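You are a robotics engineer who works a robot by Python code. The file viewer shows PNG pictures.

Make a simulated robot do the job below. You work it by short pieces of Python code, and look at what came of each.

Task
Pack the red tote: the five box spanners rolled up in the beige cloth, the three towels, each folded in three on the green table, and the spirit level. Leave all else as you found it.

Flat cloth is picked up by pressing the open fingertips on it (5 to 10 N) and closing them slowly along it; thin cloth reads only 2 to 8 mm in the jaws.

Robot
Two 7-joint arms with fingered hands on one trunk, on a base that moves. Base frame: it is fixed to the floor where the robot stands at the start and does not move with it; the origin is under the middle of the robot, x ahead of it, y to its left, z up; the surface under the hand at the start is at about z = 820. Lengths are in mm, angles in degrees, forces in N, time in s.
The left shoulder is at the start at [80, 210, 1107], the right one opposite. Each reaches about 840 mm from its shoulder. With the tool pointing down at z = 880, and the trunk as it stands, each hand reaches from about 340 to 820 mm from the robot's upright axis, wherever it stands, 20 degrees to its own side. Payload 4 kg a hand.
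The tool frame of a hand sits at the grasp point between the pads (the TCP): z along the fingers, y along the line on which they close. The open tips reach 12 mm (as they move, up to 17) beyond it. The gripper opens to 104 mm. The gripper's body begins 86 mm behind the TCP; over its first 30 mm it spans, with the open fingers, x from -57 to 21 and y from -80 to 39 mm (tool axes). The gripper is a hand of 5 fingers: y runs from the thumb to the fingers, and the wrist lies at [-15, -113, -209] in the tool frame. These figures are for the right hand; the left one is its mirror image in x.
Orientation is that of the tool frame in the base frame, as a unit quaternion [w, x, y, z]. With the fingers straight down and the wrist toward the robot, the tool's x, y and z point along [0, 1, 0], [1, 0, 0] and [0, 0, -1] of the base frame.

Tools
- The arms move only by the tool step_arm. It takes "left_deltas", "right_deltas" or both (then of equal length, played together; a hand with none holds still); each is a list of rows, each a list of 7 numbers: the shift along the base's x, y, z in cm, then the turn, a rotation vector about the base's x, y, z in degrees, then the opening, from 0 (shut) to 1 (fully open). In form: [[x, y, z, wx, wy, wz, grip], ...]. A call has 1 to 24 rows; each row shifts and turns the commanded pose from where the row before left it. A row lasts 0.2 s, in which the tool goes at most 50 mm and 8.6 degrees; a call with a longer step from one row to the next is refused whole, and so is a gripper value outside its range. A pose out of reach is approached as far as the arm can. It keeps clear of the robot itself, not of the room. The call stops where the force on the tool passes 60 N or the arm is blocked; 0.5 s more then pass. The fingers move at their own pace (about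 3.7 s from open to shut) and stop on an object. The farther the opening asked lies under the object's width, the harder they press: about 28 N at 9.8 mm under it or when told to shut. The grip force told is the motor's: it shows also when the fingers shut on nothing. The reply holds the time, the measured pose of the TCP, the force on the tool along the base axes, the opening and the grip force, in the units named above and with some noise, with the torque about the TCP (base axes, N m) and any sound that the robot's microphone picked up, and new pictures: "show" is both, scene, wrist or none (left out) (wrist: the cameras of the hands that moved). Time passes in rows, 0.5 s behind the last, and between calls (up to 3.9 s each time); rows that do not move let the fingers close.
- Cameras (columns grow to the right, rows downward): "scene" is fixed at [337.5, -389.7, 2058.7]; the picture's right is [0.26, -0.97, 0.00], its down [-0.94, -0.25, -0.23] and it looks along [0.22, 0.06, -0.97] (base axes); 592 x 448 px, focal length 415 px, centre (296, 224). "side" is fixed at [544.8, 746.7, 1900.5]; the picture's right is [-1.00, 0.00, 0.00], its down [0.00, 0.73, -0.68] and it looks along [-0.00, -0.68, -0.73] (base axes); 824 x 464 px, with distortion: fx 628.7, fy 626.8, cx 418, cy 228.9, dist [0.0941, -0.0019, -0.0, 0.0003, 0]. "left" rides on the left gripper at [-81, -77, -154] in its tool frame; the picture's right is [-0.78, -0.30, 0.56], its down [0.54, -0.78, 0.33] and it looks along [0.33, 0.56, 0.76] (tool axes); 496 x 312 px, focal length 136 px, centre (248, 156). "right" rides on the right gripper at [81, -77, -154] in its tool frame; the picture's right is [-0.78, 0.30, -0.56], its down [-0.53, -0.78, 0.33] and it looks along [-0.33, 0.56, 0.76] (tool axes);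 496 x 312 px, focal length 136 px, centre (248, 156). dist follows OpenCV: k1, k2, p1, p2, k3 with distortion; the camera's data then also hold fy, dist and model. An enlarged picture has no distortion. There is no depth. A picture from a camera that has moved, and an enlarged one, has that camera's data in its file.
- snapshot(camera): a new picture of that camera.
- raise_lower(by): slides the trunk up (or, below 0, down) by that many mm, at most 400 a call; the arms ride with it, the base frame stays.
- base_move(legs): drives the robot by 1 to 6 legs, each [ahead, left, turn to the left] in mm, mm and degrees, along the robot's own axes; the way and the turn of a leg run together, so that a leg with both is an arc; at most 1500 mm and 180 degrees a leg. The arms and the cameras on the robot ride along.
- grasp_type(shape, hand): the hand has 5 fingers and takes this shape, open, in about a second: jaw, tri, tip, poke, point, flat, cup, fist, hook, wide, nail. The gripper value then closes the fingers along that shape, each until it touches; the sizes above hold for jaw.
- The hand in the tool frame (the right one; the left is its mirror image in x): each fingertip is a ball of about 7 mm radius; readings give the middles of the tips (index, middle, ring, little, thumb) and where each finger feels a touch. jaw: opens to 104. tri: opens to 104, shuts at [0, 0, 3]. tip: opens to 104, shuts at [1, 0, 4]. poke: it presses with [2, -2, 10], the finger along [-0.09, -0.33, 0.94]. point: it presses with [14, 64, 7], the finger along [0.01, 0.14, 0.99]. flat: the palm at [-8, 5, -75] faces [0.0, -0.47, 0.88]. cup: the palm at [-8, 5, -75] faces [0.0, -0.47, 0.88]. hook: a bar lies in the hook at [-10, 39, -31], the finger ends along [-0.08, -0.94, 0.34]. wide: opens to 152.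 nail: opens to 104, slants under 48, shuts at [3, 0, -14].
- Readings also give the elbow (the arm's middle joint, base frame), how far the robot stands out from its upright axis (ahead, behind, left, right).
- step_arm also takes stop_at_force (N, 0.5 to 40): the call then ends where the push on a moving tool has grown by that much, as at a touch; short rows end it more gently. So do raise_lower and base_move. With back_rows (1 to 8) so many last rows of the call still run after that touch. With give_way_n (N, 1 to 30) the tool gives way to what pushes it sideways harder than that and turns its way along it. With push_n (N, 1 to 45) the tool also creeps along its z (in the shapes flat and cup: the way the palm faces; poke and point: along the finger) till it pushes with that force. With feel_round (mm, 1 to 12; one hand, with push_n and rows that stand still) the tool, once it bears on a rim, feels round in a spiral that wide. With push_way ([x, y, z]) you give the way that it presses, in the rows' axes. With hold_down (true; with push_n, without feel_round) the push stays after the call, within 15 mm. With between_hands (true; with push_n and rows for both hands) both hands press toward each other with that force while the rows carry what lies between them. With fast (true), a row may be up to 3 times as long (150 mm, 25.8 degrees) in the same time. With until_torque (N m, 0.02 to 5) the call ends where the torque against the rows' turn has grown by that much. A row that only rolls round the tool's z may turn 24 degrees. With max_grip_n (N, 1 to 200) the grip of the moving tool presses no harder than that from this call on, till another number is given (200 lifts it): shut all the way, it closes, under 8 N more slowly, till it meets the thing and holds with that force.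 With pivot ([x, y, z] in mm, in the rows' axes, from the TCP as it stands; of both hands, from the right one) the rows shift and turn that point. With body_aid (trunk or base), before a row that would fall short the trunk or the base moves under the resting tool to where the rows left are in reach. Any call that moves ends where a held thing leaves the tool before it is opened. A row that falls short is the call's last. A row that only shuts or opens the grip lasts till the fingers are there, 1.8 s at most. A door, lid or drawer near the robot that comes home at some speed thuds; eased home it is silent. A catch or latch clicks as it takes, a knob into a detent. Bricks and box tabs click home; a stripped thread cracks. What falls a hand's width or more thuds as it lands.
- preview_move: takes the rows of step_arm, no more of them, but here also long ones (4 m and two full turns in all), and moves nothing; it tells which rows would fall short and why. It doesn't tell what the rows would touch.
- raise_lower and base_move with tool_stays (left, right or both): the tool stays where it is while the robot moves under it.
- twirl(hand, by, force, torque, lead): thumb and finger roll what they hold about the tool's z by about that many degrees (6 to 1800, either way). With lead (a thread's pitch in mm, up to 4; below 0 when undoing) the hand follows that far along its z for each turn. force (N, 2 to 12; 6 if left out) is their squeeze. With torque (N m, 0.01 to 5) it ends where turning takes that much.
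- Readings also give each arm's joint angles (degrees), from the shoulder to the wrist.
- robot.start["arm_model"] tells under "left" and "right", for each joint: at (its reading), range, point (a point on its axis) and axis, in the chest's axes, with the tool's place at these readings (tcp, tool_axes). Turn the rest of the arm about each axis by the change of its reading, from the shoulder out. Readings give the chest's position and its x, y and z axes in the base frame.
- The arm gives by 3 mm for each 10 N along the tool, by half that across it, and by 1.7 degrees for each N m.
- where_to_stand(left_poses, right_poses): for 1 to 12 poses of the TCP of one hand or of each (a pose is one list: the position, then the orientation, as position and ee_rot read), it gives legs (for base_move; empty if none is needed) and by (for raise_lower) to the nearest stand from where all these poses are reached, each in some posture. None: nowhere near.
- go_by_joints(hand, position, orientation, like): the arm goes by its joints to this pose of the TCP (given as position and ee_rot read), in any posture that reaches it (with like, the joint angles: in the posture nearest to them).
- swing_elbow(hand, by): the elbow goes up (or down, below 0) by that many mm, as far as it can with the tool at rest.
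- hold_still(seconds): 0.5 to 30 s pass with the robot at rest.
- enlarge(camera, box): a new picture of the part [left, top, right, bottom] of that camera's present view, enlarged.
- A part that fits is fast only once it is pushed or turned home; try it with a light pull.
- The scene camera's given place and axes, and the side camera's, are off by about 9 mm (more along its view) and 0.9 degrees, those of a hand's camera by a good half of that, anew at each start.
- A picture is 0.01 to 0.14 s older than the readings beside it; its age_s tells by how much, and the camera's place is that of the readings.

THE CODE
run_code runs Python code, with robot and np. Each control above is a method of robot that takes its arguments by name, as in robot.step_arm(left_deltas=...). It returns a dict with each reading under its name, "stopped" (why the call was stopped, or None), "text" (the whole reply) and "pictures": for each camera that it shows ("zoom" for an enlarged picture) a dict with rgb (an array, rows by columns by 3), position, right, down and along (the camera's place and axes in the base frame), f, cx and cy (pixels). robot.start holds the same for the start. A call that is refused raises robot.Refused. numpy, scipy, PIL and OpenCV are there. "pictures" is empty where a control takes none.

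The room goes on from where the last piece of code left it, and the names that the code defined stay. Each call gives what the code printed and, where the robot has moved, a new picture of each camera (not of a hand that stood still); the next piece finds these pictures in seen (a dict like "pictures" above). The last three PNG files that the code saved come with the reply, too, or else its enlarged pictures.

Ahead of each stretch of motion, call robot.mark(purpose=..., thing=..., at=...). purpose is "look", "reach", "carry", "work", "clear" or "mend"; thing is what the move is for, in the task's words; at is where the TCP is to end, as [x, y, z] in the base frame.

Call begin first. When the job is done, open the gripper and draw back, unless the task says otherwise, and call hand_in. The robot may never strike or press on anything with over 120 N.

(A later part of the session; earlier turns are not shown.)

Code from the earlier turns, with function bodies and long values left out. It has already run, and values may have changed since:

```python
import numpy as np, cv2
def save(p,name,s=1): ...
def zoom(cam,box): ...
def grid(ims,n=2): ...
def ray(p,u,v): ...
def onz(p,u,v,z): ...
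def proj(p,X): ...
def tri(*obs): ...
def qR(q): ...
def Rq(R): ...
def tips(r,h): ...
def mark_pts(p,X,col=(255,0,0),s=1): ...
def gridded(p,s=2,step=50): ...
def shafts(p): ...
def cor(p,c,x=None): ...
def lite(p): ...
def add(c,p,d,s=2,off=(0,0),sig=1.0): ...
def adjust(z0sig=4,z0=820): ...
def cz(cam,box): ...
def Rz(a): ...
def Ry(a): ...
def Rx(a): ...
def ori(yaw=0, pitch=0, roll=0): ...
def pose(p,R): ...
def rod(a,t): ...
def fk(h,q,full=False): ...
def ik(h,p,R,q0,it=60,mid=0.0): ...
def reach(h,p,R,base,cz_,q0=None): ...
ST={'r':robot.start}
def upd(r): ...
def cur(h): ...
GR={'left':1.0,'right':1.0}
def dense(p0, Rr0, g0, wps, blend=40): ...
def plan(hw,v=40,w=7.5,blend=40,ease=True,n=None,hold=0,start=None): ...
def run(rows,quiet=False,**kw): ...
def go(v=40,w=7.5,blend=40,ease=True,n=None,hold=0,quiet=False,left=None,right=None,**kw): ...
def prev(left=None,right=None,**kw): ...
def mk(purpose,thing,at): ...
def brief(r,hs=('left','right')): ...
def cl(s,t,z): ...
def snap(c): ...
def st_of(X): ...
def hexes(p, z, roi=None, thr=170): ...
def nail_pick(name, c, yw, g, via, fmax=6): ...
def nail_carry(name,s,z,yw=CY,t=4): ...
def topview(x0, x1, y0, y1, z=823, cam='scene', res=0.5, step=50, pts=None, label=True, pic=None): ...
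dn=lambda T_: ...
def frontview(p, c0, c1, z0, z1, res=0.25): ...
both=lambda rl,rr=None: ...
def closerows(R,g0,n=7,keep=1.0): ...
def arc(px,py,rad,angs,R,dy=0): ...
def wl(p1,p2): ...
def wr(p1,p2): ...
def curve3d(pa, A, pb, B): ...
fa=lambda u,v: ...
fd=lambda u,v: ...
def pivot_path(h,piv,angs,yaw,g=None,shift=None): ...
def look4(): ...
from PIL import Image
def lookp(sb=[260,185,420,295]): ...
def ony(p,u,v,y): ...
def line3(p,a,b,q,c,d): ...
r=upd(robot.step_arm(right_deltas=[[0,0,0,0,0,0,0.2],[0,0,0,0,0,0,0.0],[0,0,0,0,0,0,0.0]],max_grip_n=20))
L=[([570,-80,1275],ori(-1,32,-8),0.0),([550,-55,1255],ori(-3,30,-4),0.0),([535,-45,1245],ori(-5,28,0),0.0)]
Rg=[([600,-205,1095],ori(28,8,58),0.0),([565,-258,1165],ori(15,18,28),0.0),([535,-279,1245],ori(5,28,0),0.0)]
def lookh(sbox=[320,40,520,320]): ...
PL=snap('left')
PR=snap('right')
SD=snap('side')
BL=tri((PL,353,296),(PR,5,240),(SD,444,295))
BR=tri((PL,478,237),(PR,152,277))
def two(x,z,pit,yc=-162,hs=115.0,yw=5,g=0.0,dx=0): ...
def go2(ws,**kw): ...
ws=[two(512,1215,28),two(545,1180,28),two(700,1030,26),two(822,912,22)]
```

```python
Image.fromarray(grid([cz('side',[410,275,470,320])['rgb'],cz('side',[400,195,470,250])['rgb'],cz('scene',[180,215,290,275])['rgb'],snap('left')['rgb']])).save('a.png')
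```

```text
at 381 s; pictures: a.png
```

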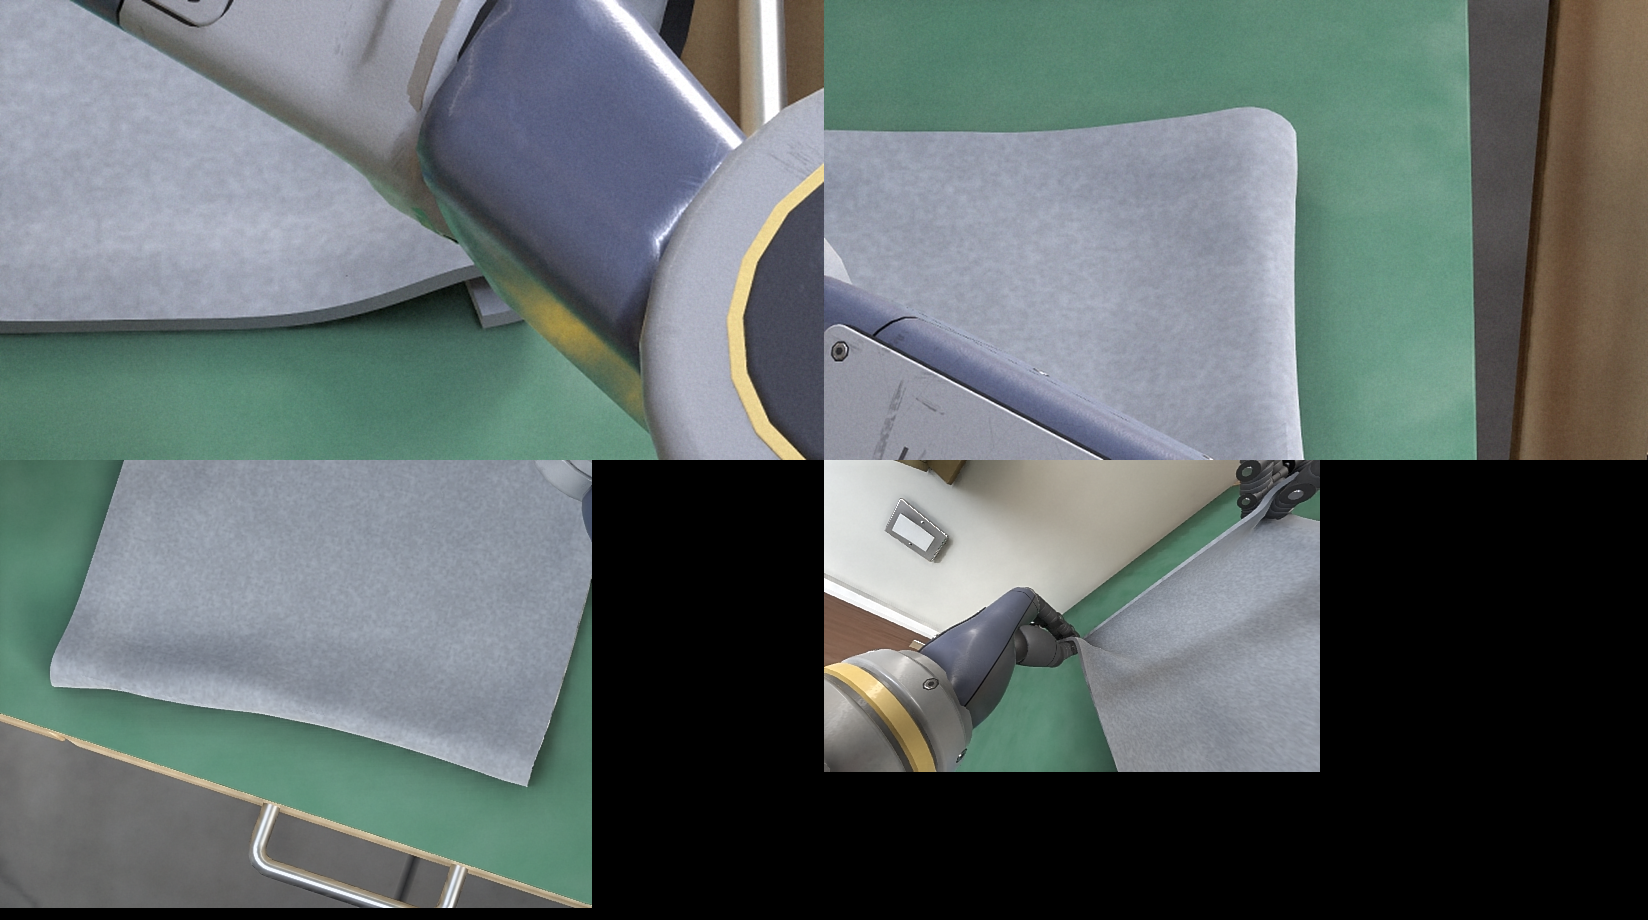

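```python
ws=[two(888,905,28)]
go2(ws,pv=True)
mk('work','grey towel',ws[-1][1][0])
go2(ws,v=14,hold=1)
Image.fromarray(topview(430,900,-400,60,z=825,res=0.5)).save('a.png')
lookh([260,170,480,330])
```

```text
3 rows: every row is in reach
left fingertips at the last pose, as now bent (base frame): [[895.0, -51.0, 903.0], [893.0, -36.0, 902.0], [891.0, -19.0, 905.0], [888.0, -3.0, 916.0], [883.0, -45.0, 897.0]]
right fingertips at the last pose, as now bent (base frame): [[895.0, -272.0, 903.0], [891.0, -289.0, 903.0], [891.0, -305.0, 904.0], [887.0, -321.0, 916.0], [884.0, -279.0, 898.0]]
t 382.5 stopped: None
  left [888.6, -46.9, 904.7] ypr [-5.1, 27.8, 0.2] F [-0.3, -1.0, 0.9] open 0.0 gf 20.4 elbow [442.0, 147.0, 1095.0] q [17, 69, -86, 45, 15, -27, 65]
  right [887.9, -276.3, 904.5] ypr [4.9, 28.1, 0.4] F [0.3, 1.9, -0.3] open 0.0 gf 19.6 elbow [440.0, -472.0, 1090.0] q [17, 68, -84, 46, 14, -27, 65]
   > left joints allow a turn about the tool's z of: [10.0, -70.0]
   > right joints allow a turn about the tool's z of: [70.0, -20.0]
at 383 s; pictures: scene, right, left, side, a.png, b.png
```

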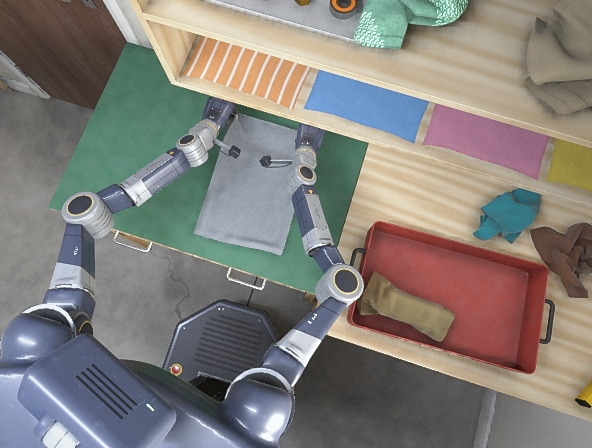

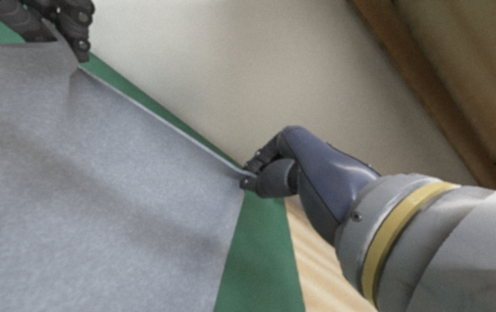

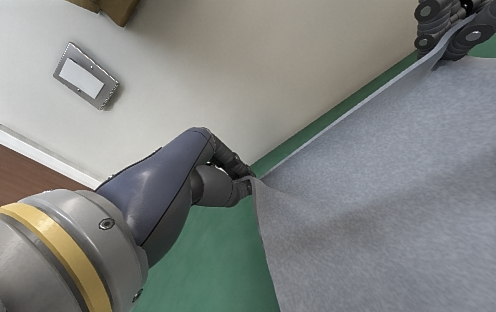

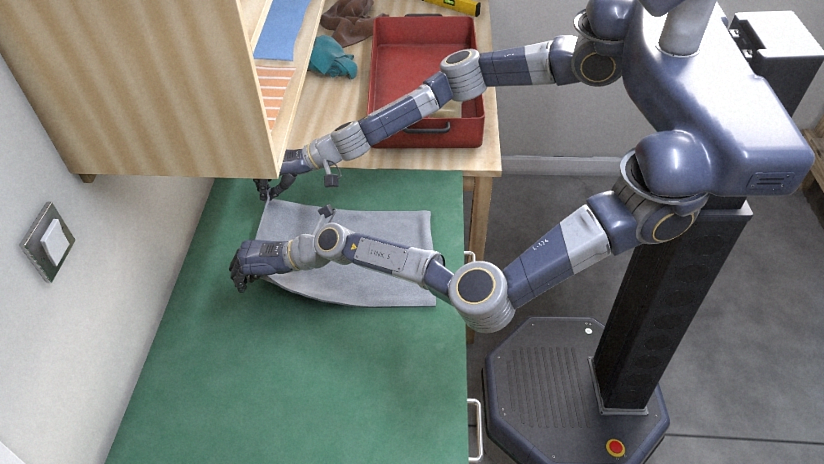

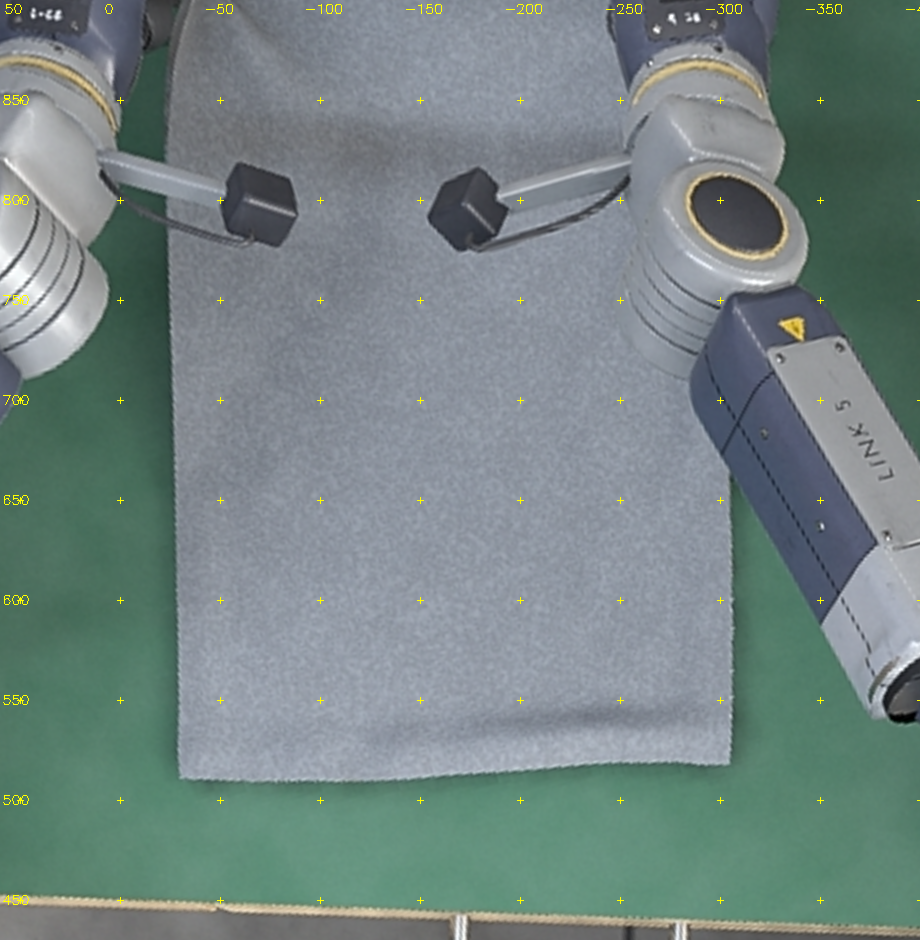

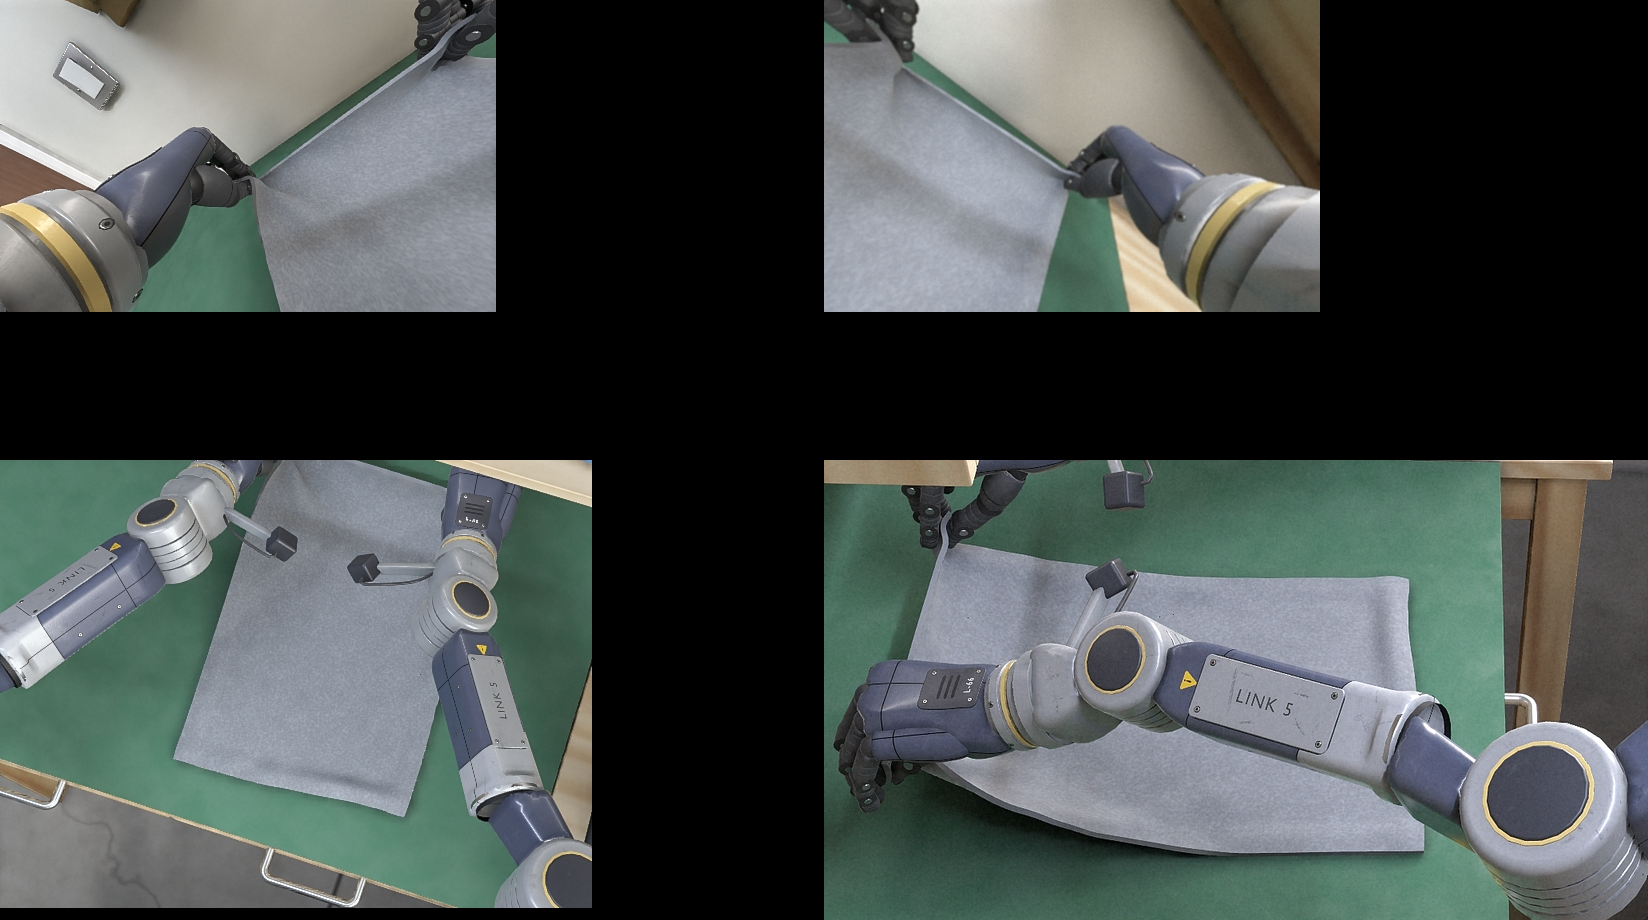

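```python
ws=[two(815,932,30,yc=-164),two(735,905,34,yc=-166,dx=-2),two(686,846,36,yc=-167,dx=-3)]
mk('work','grey towel',ws[-1][1][0])
go2(ws,v=20,blend=35,hold=1)
Image.fromarray(topview(430,900,-400,60,z=830,res=0.5)).save('a.png')
lookh([280,170,480,330])
```

```text
t 386.0 stopped: None
  left [682.1, -51.9, 845.9] ypr [-4.8, 36.1, -0.3] F [2.2, -0.7, 3.3] open 0.0 gf 20.5 elbow [278.0, 215.0, 974.0] q [54, 39, -105, 92, -36, -43, 84]
  right [688.7, -282.2, 846.3] ypr [5.1, 36.0, -0.0] F [0.1, 3.0, 0.1] open 0.0 gf 20.1 elbow [271.0, -538.0, 970.0] q [55, 38, -102, 91, -35, -40, 81]
   > left joints allow a turn about the tool's z of: [330.0, -270.0]
   > right joints allow a turn about the tool's z of: [260.0, -320.0]
at 386 s; pictures: scene, right, left, side, a.png, b.png
```

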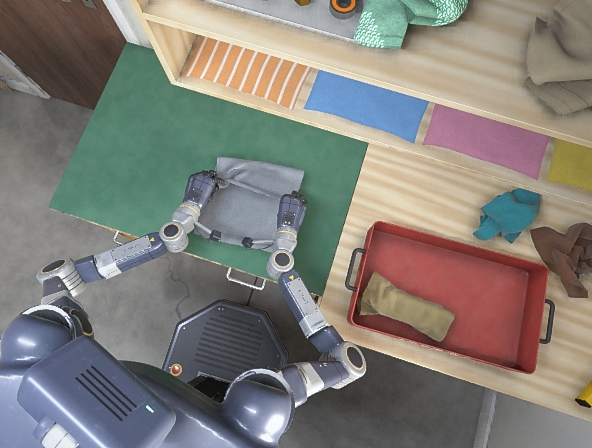

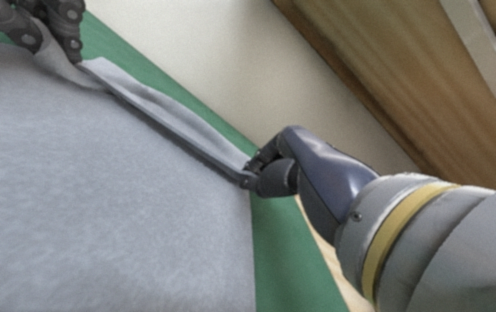

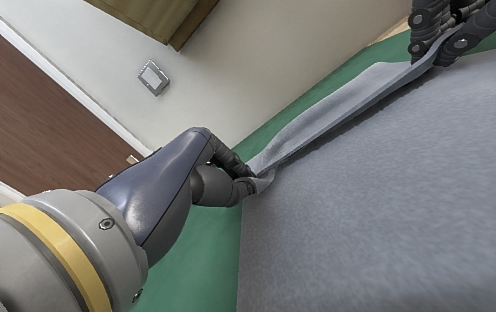

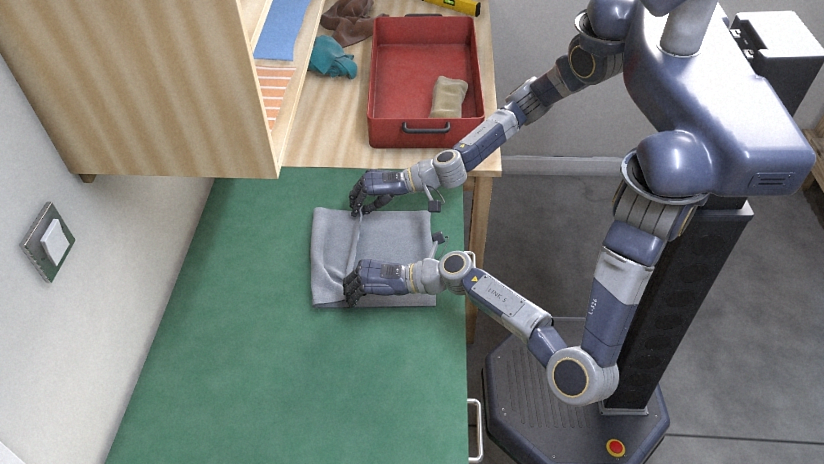

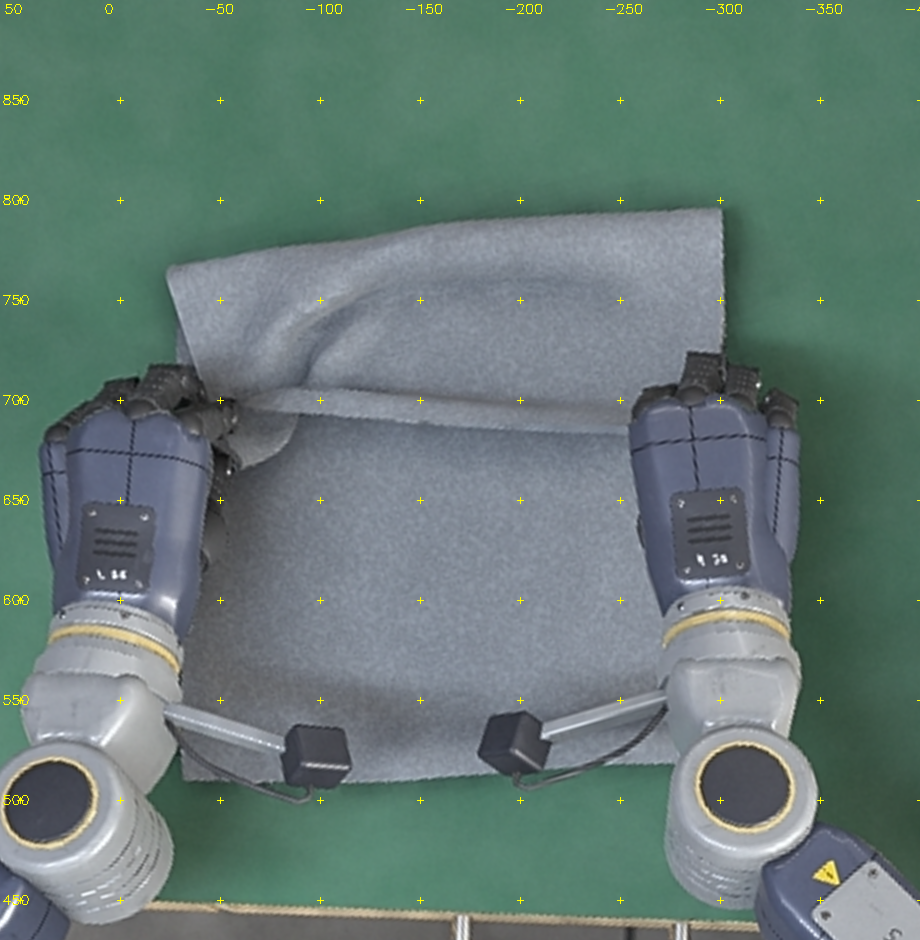

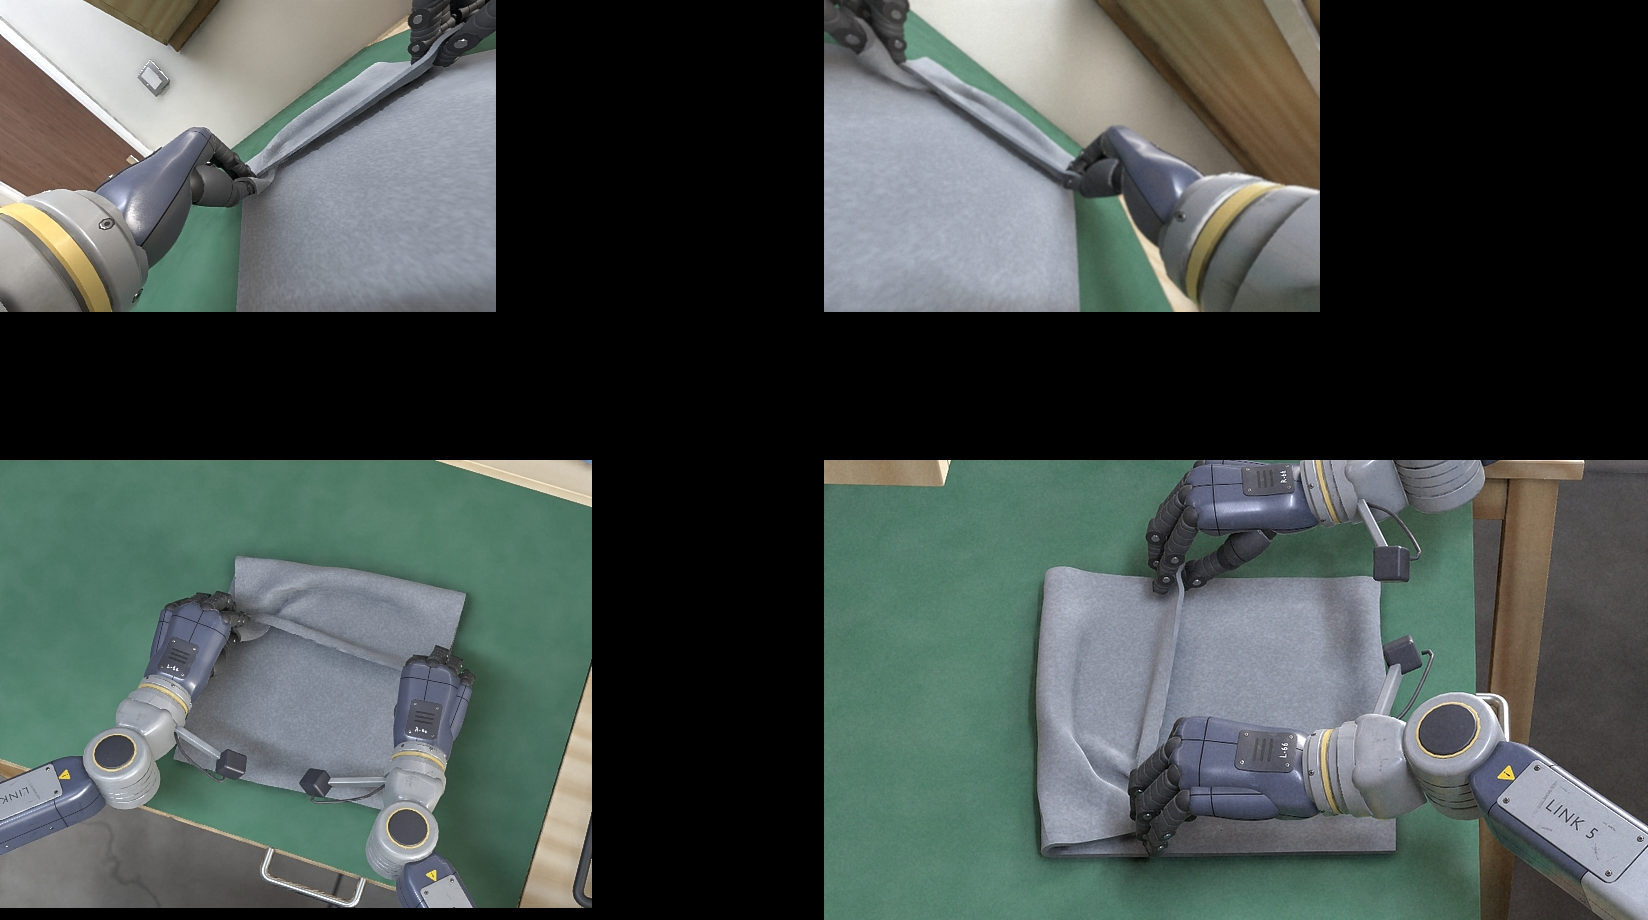

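```python
mk('clear','grey towel',[655,-40,878])
go(left=[([674,-52,876],ori(-18,48,6),0.0)],v=12,w=6,quiet=True)
r=upd(robot.step_arm(left_deltas=[[0,0,0.1,0,0,0,0.2],[-0.3,0.1,0.2,0,0,0,0.3],[-0.5,0.2,0.2,0,0,0,0.35],[-0.6,0.2,0.1,0,0,0,0.35],[0,0,0,0,0,0,0.35]])); GR['left']=0.35; brief(r,['left'])
Image.fromarray(topview(480,860,-360,20,z=830,res=0.4)).save('a.png')
Image.fromarray(grid([cz('left',[180,90,380,260])['rgb'],cz('right',[0,0,200,140])['rgb'],cz('side',[295,240,405,320])['rgb']])).save('b.png')
```

```text
t 388.5 stopped: None
  left [660.5, -46.4, 882.5] ypr [-18.2, 48.1, 6.4] F [0.1, 1.0, 2.5] open 34.2 gf 0.0 elbow [227.0, 231.0, 971.0] q [70, 37, -115, 96, -63, -30, 96]
   > left joints allow a turn about the tool's z of: [300.0, -310.0]
at 388 s; pictures: scene, left, side, a.png, b.png
```

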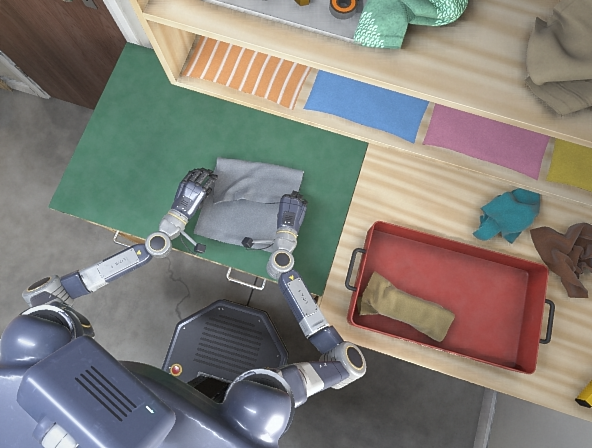

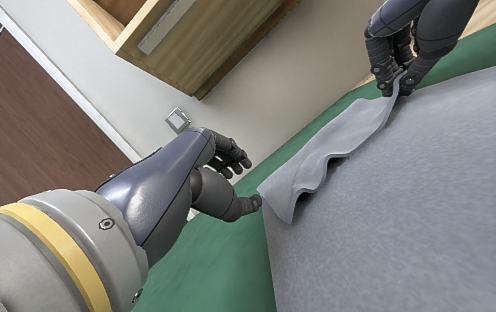

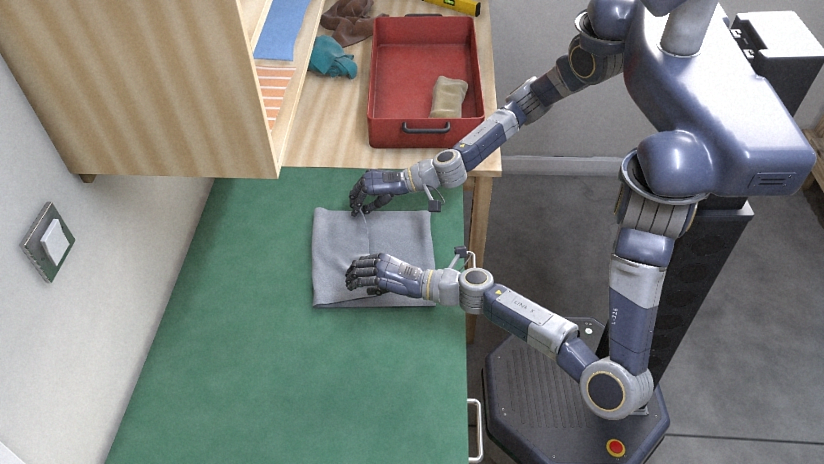

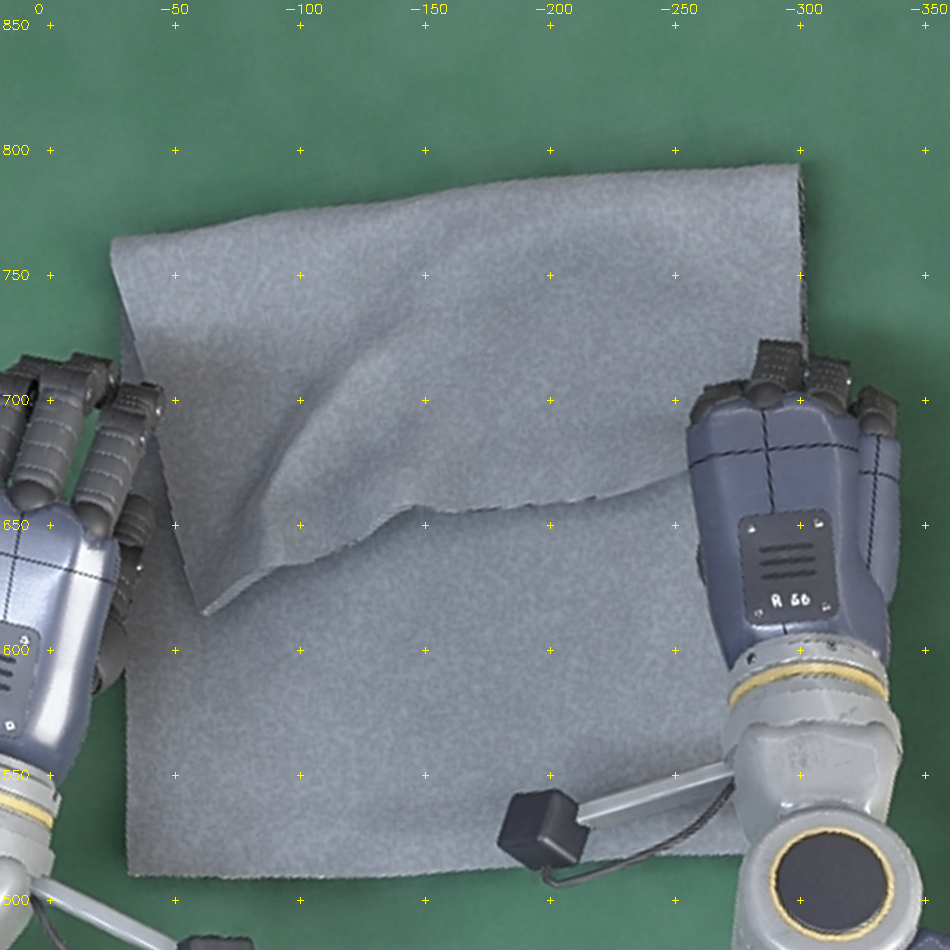

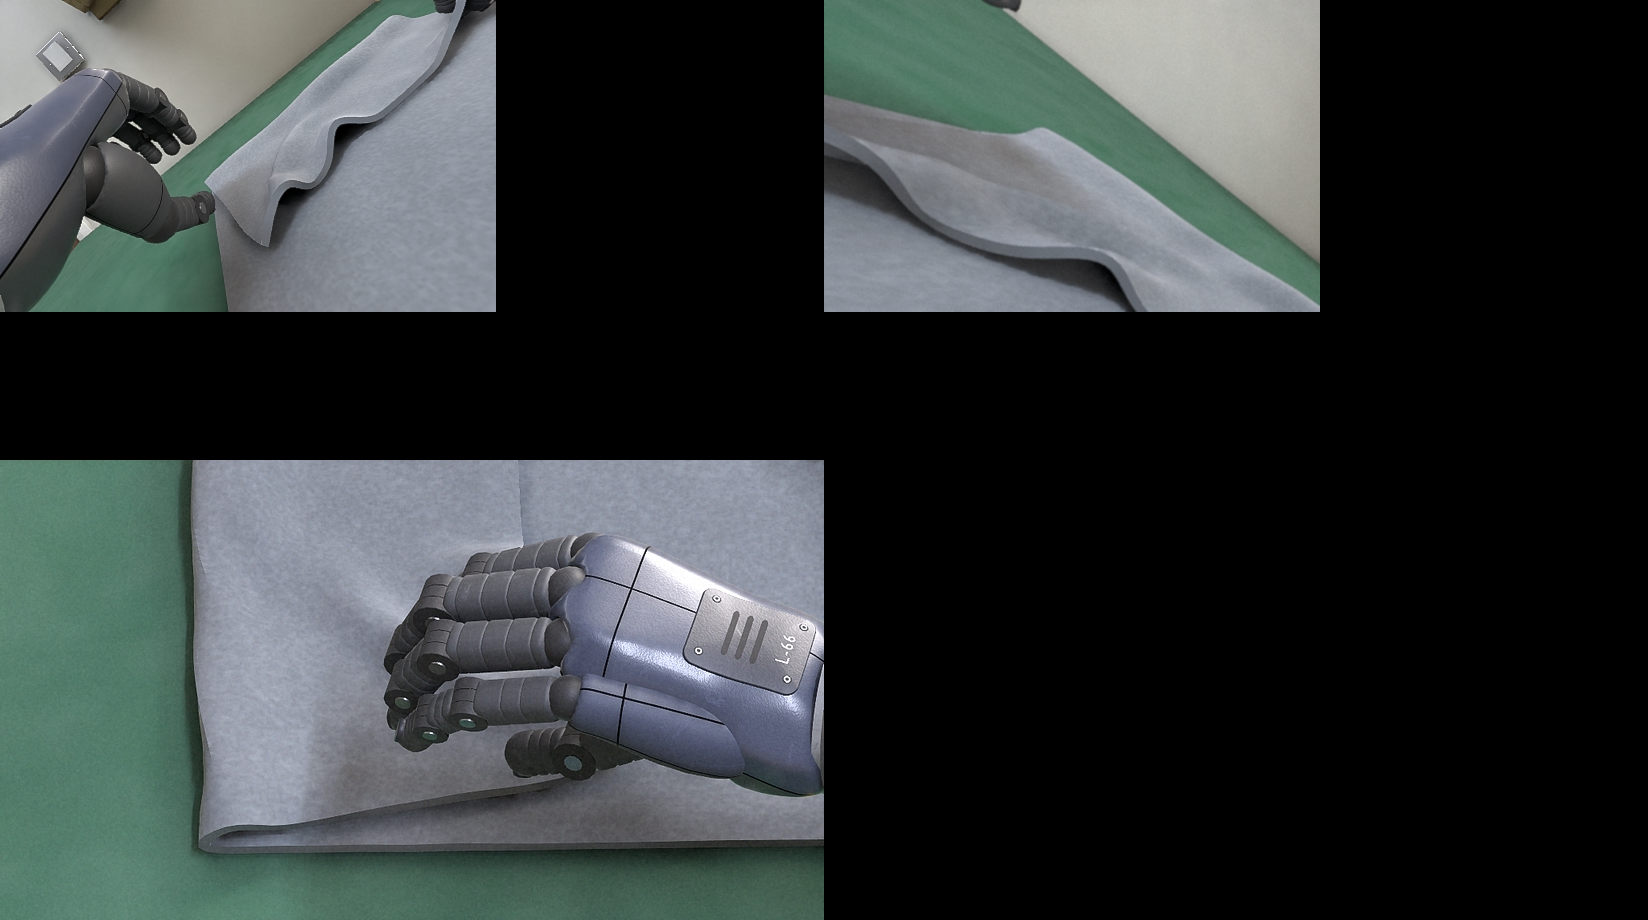

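```python
ZL=cz('left',[270,140,370,240]); ZR=cz('right',[60,40,180,130]); ZS=cz('scene',[200,180,260,225])
Image.fromarray(gridded(ZL,3)).save('a.png'); Image.fromarray(gridded(ZR,3)).save('b.png'); Image.fromarray(gridded(ZS,2)).save('c.png')
```

```text
at 388 s; pictures: a.png, b.png, c.png
```

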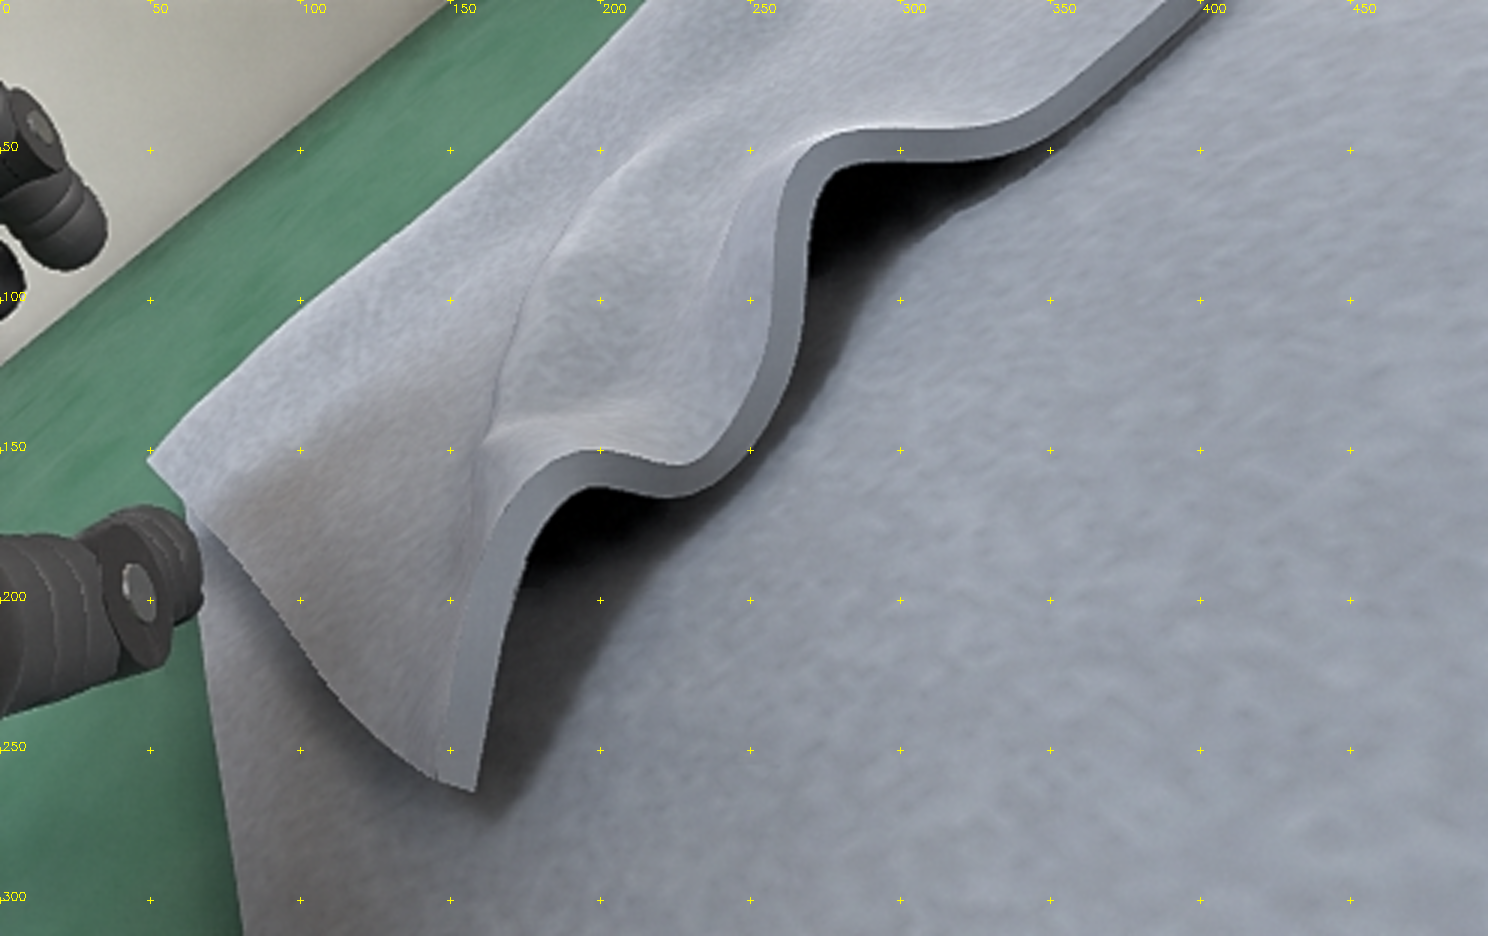

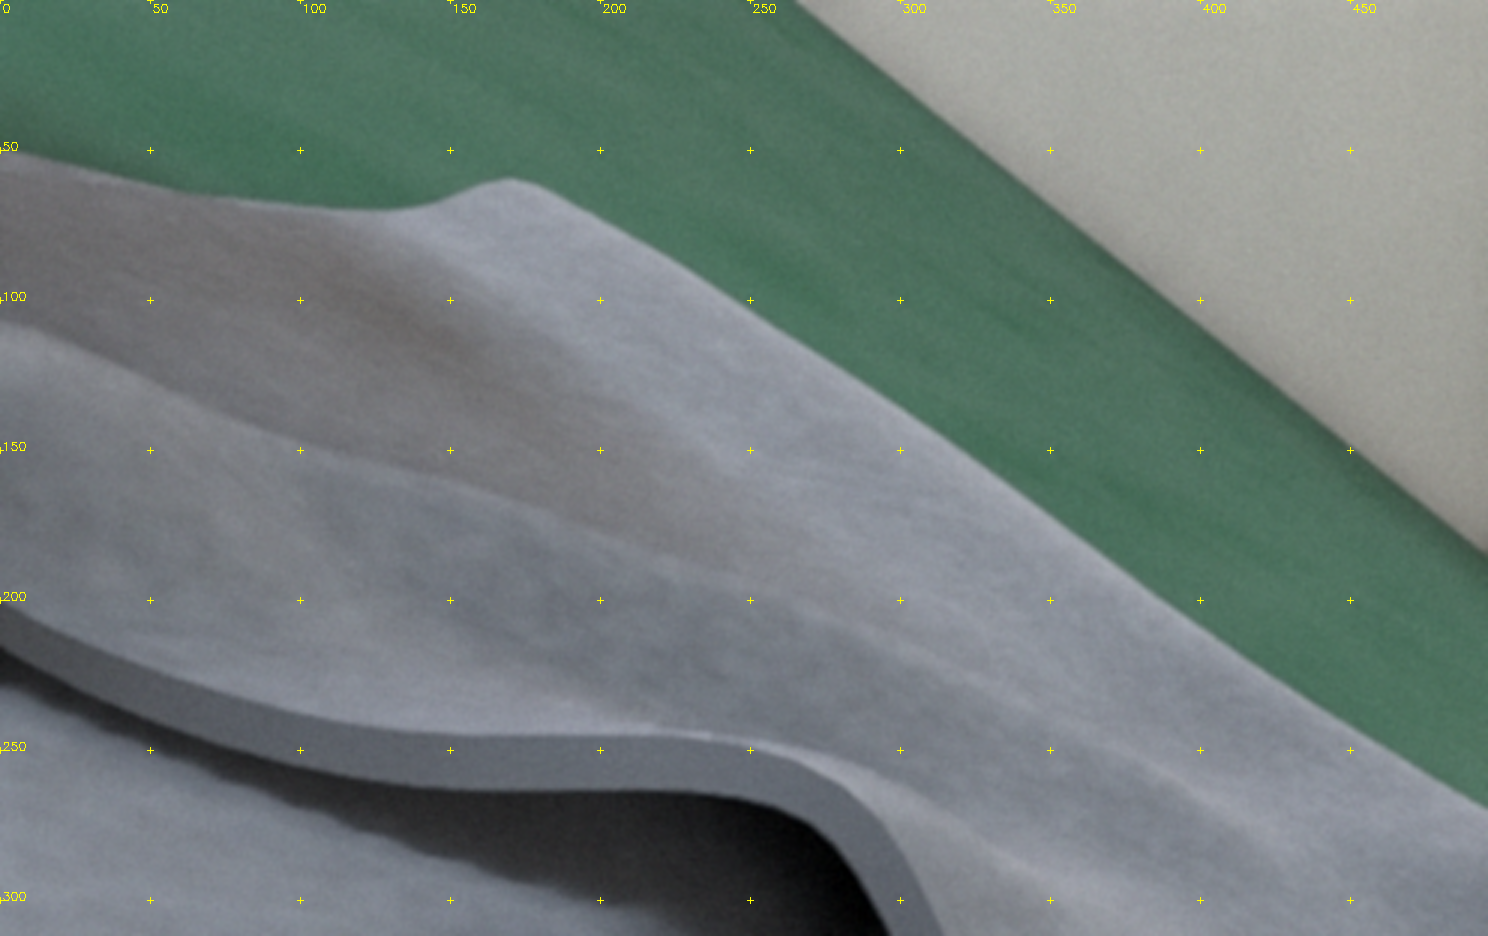

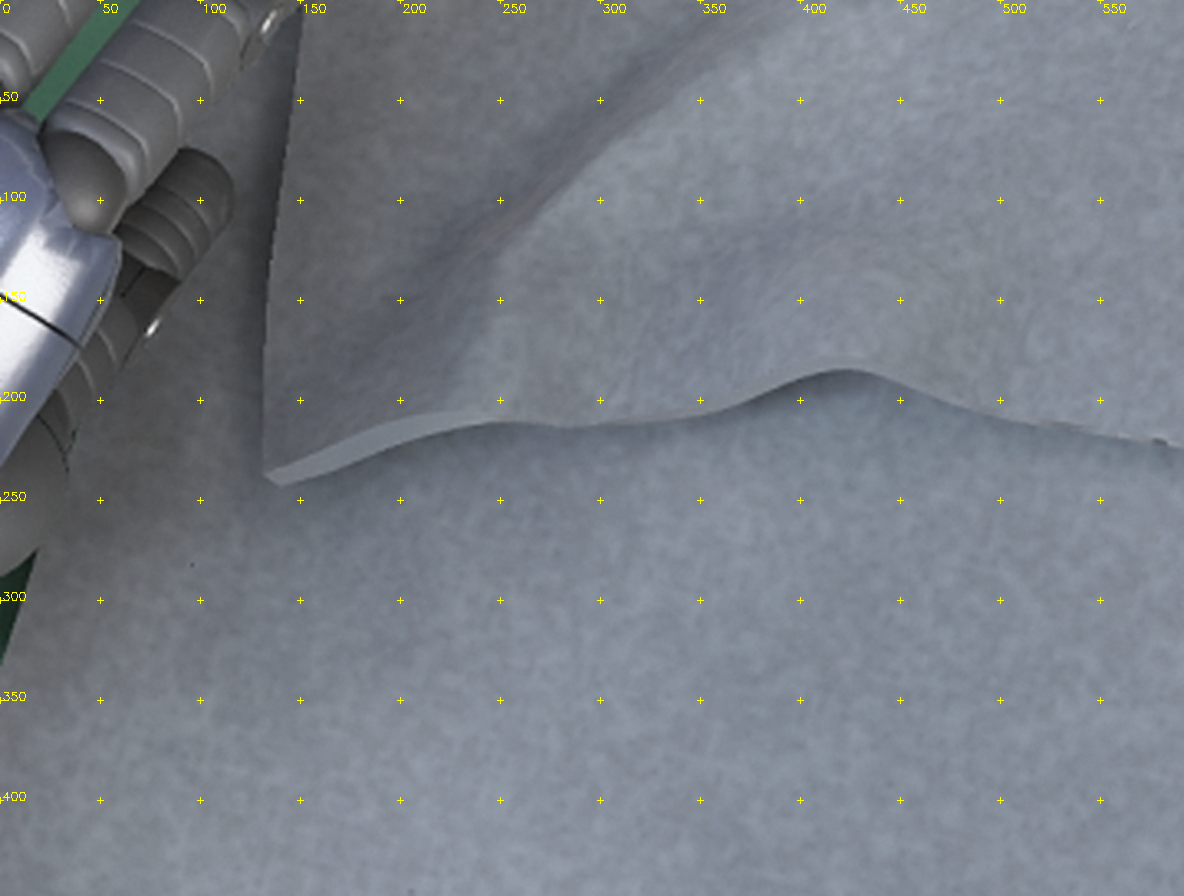

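```python
A=[(158,263),(164,225),(170,198),(181,173),(198,162),(225,166),(255,145),(268,100),(274,62),(300,54)]
B=[(140,243),(170,234),(200,222),(245,211),(290,213),(350,208),(400,189),(425,184),(460,195),(520,211)]
for X_,e in curve3d(ZL,A,ZS,B): print(X_,e)
```

```text
[613.4 -62.9 830.9] [0.2, 0.2]
[616.4 -71.9 838.2] [0.0, 0.0]
[619.7 -78.7 842.4] [0.1, 0.1]
[624.4 -86.7 844.4] [0.1, 0.1]
[629.7 -93.6 840.9] [0.1, 0.1]
[ 634.4 -100.3  831. ] [0.0, 0.0]
[ 640.2 -114.1  827.1] [0.1, 0.1]
[ 646.  -129.4  834.7] [0.0, 0.0]
[ 651.  -141.2  842.8] [0.0, 0.0]
[ 654.1 -151.8  837.5] [0.0, 0.0]
at 388 s; pictures: none, as the robot has not moved
```

```python
Rw=ori(-5,46,0)
mk('mend','grey towel',[649,-82,853])
go(left=[([622,-74,880],Rw,0.3),([617,-82,854],Rw,0.3),([649,-82,853.5],Rw,0.3)],v=14,w=5,blend=12)
print(tips(ST['r'],'left').round(1))
a=cz('left',[190,110,330,240])['rgb']
r=upd(robot.step_arm(left_deltas=[[-0.3,0,-0.2,0,0,0,0.15],[-0.2,0,-0.1,0,0,0,0.05],[0,0,0,0,0,0,0.0],[0,0,0,0,0,0,0.0]],max_grip_n=20)); GR['left']=0.0; brief(r,['left'])
Image.fromarray(grid([a,cz('left',[190,110,330,240])['rgb'],cz('right',[0,0,160,120])['rgb'],cz('side',[295,240,405,320])['rgb']])).save('b.png')
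```

```text
t 390.7 stopped: None
  left [648.9, -82.5, 853.1] ypr [-5.1, 45.6, -0.2] F [-0.5, -0.1, 2.0] open 29.8 gf 0.0 elbow [219.0, 176.0, 935.0] q [65, 25, -112, 93, -63, -41, 92]
   > left joints allow a turn about the tool's z of: [320.0, -300.0]
[[667.8 -89.8 866.7]
 [667.6 -72.7 865.6]
 [668.7 -55.9 870.4]
 [662.2 -40.5 879.5]
 [634.8 -81.6 834.2]]
t 392.7 stopped: None
  left [644.1, -82.4, 849.9] ypr [-5.1, 45.6, -0.2] F [0.3, -1.2, 2.0] open 0.0 gf 20.2 elbow [217.0, 178.0, 936.0] q [67, 25, -114, 93, -64, -41, 93]
   > left_mean force: [0.17, -1.11, 2.07]
   > right_mean force: [0.74, 0.84, 0.34]
   > left joints allow a turn about the tool's z of: [320.0, -130.0]
at 393 s; pictures: scene, left, side, b.png
```

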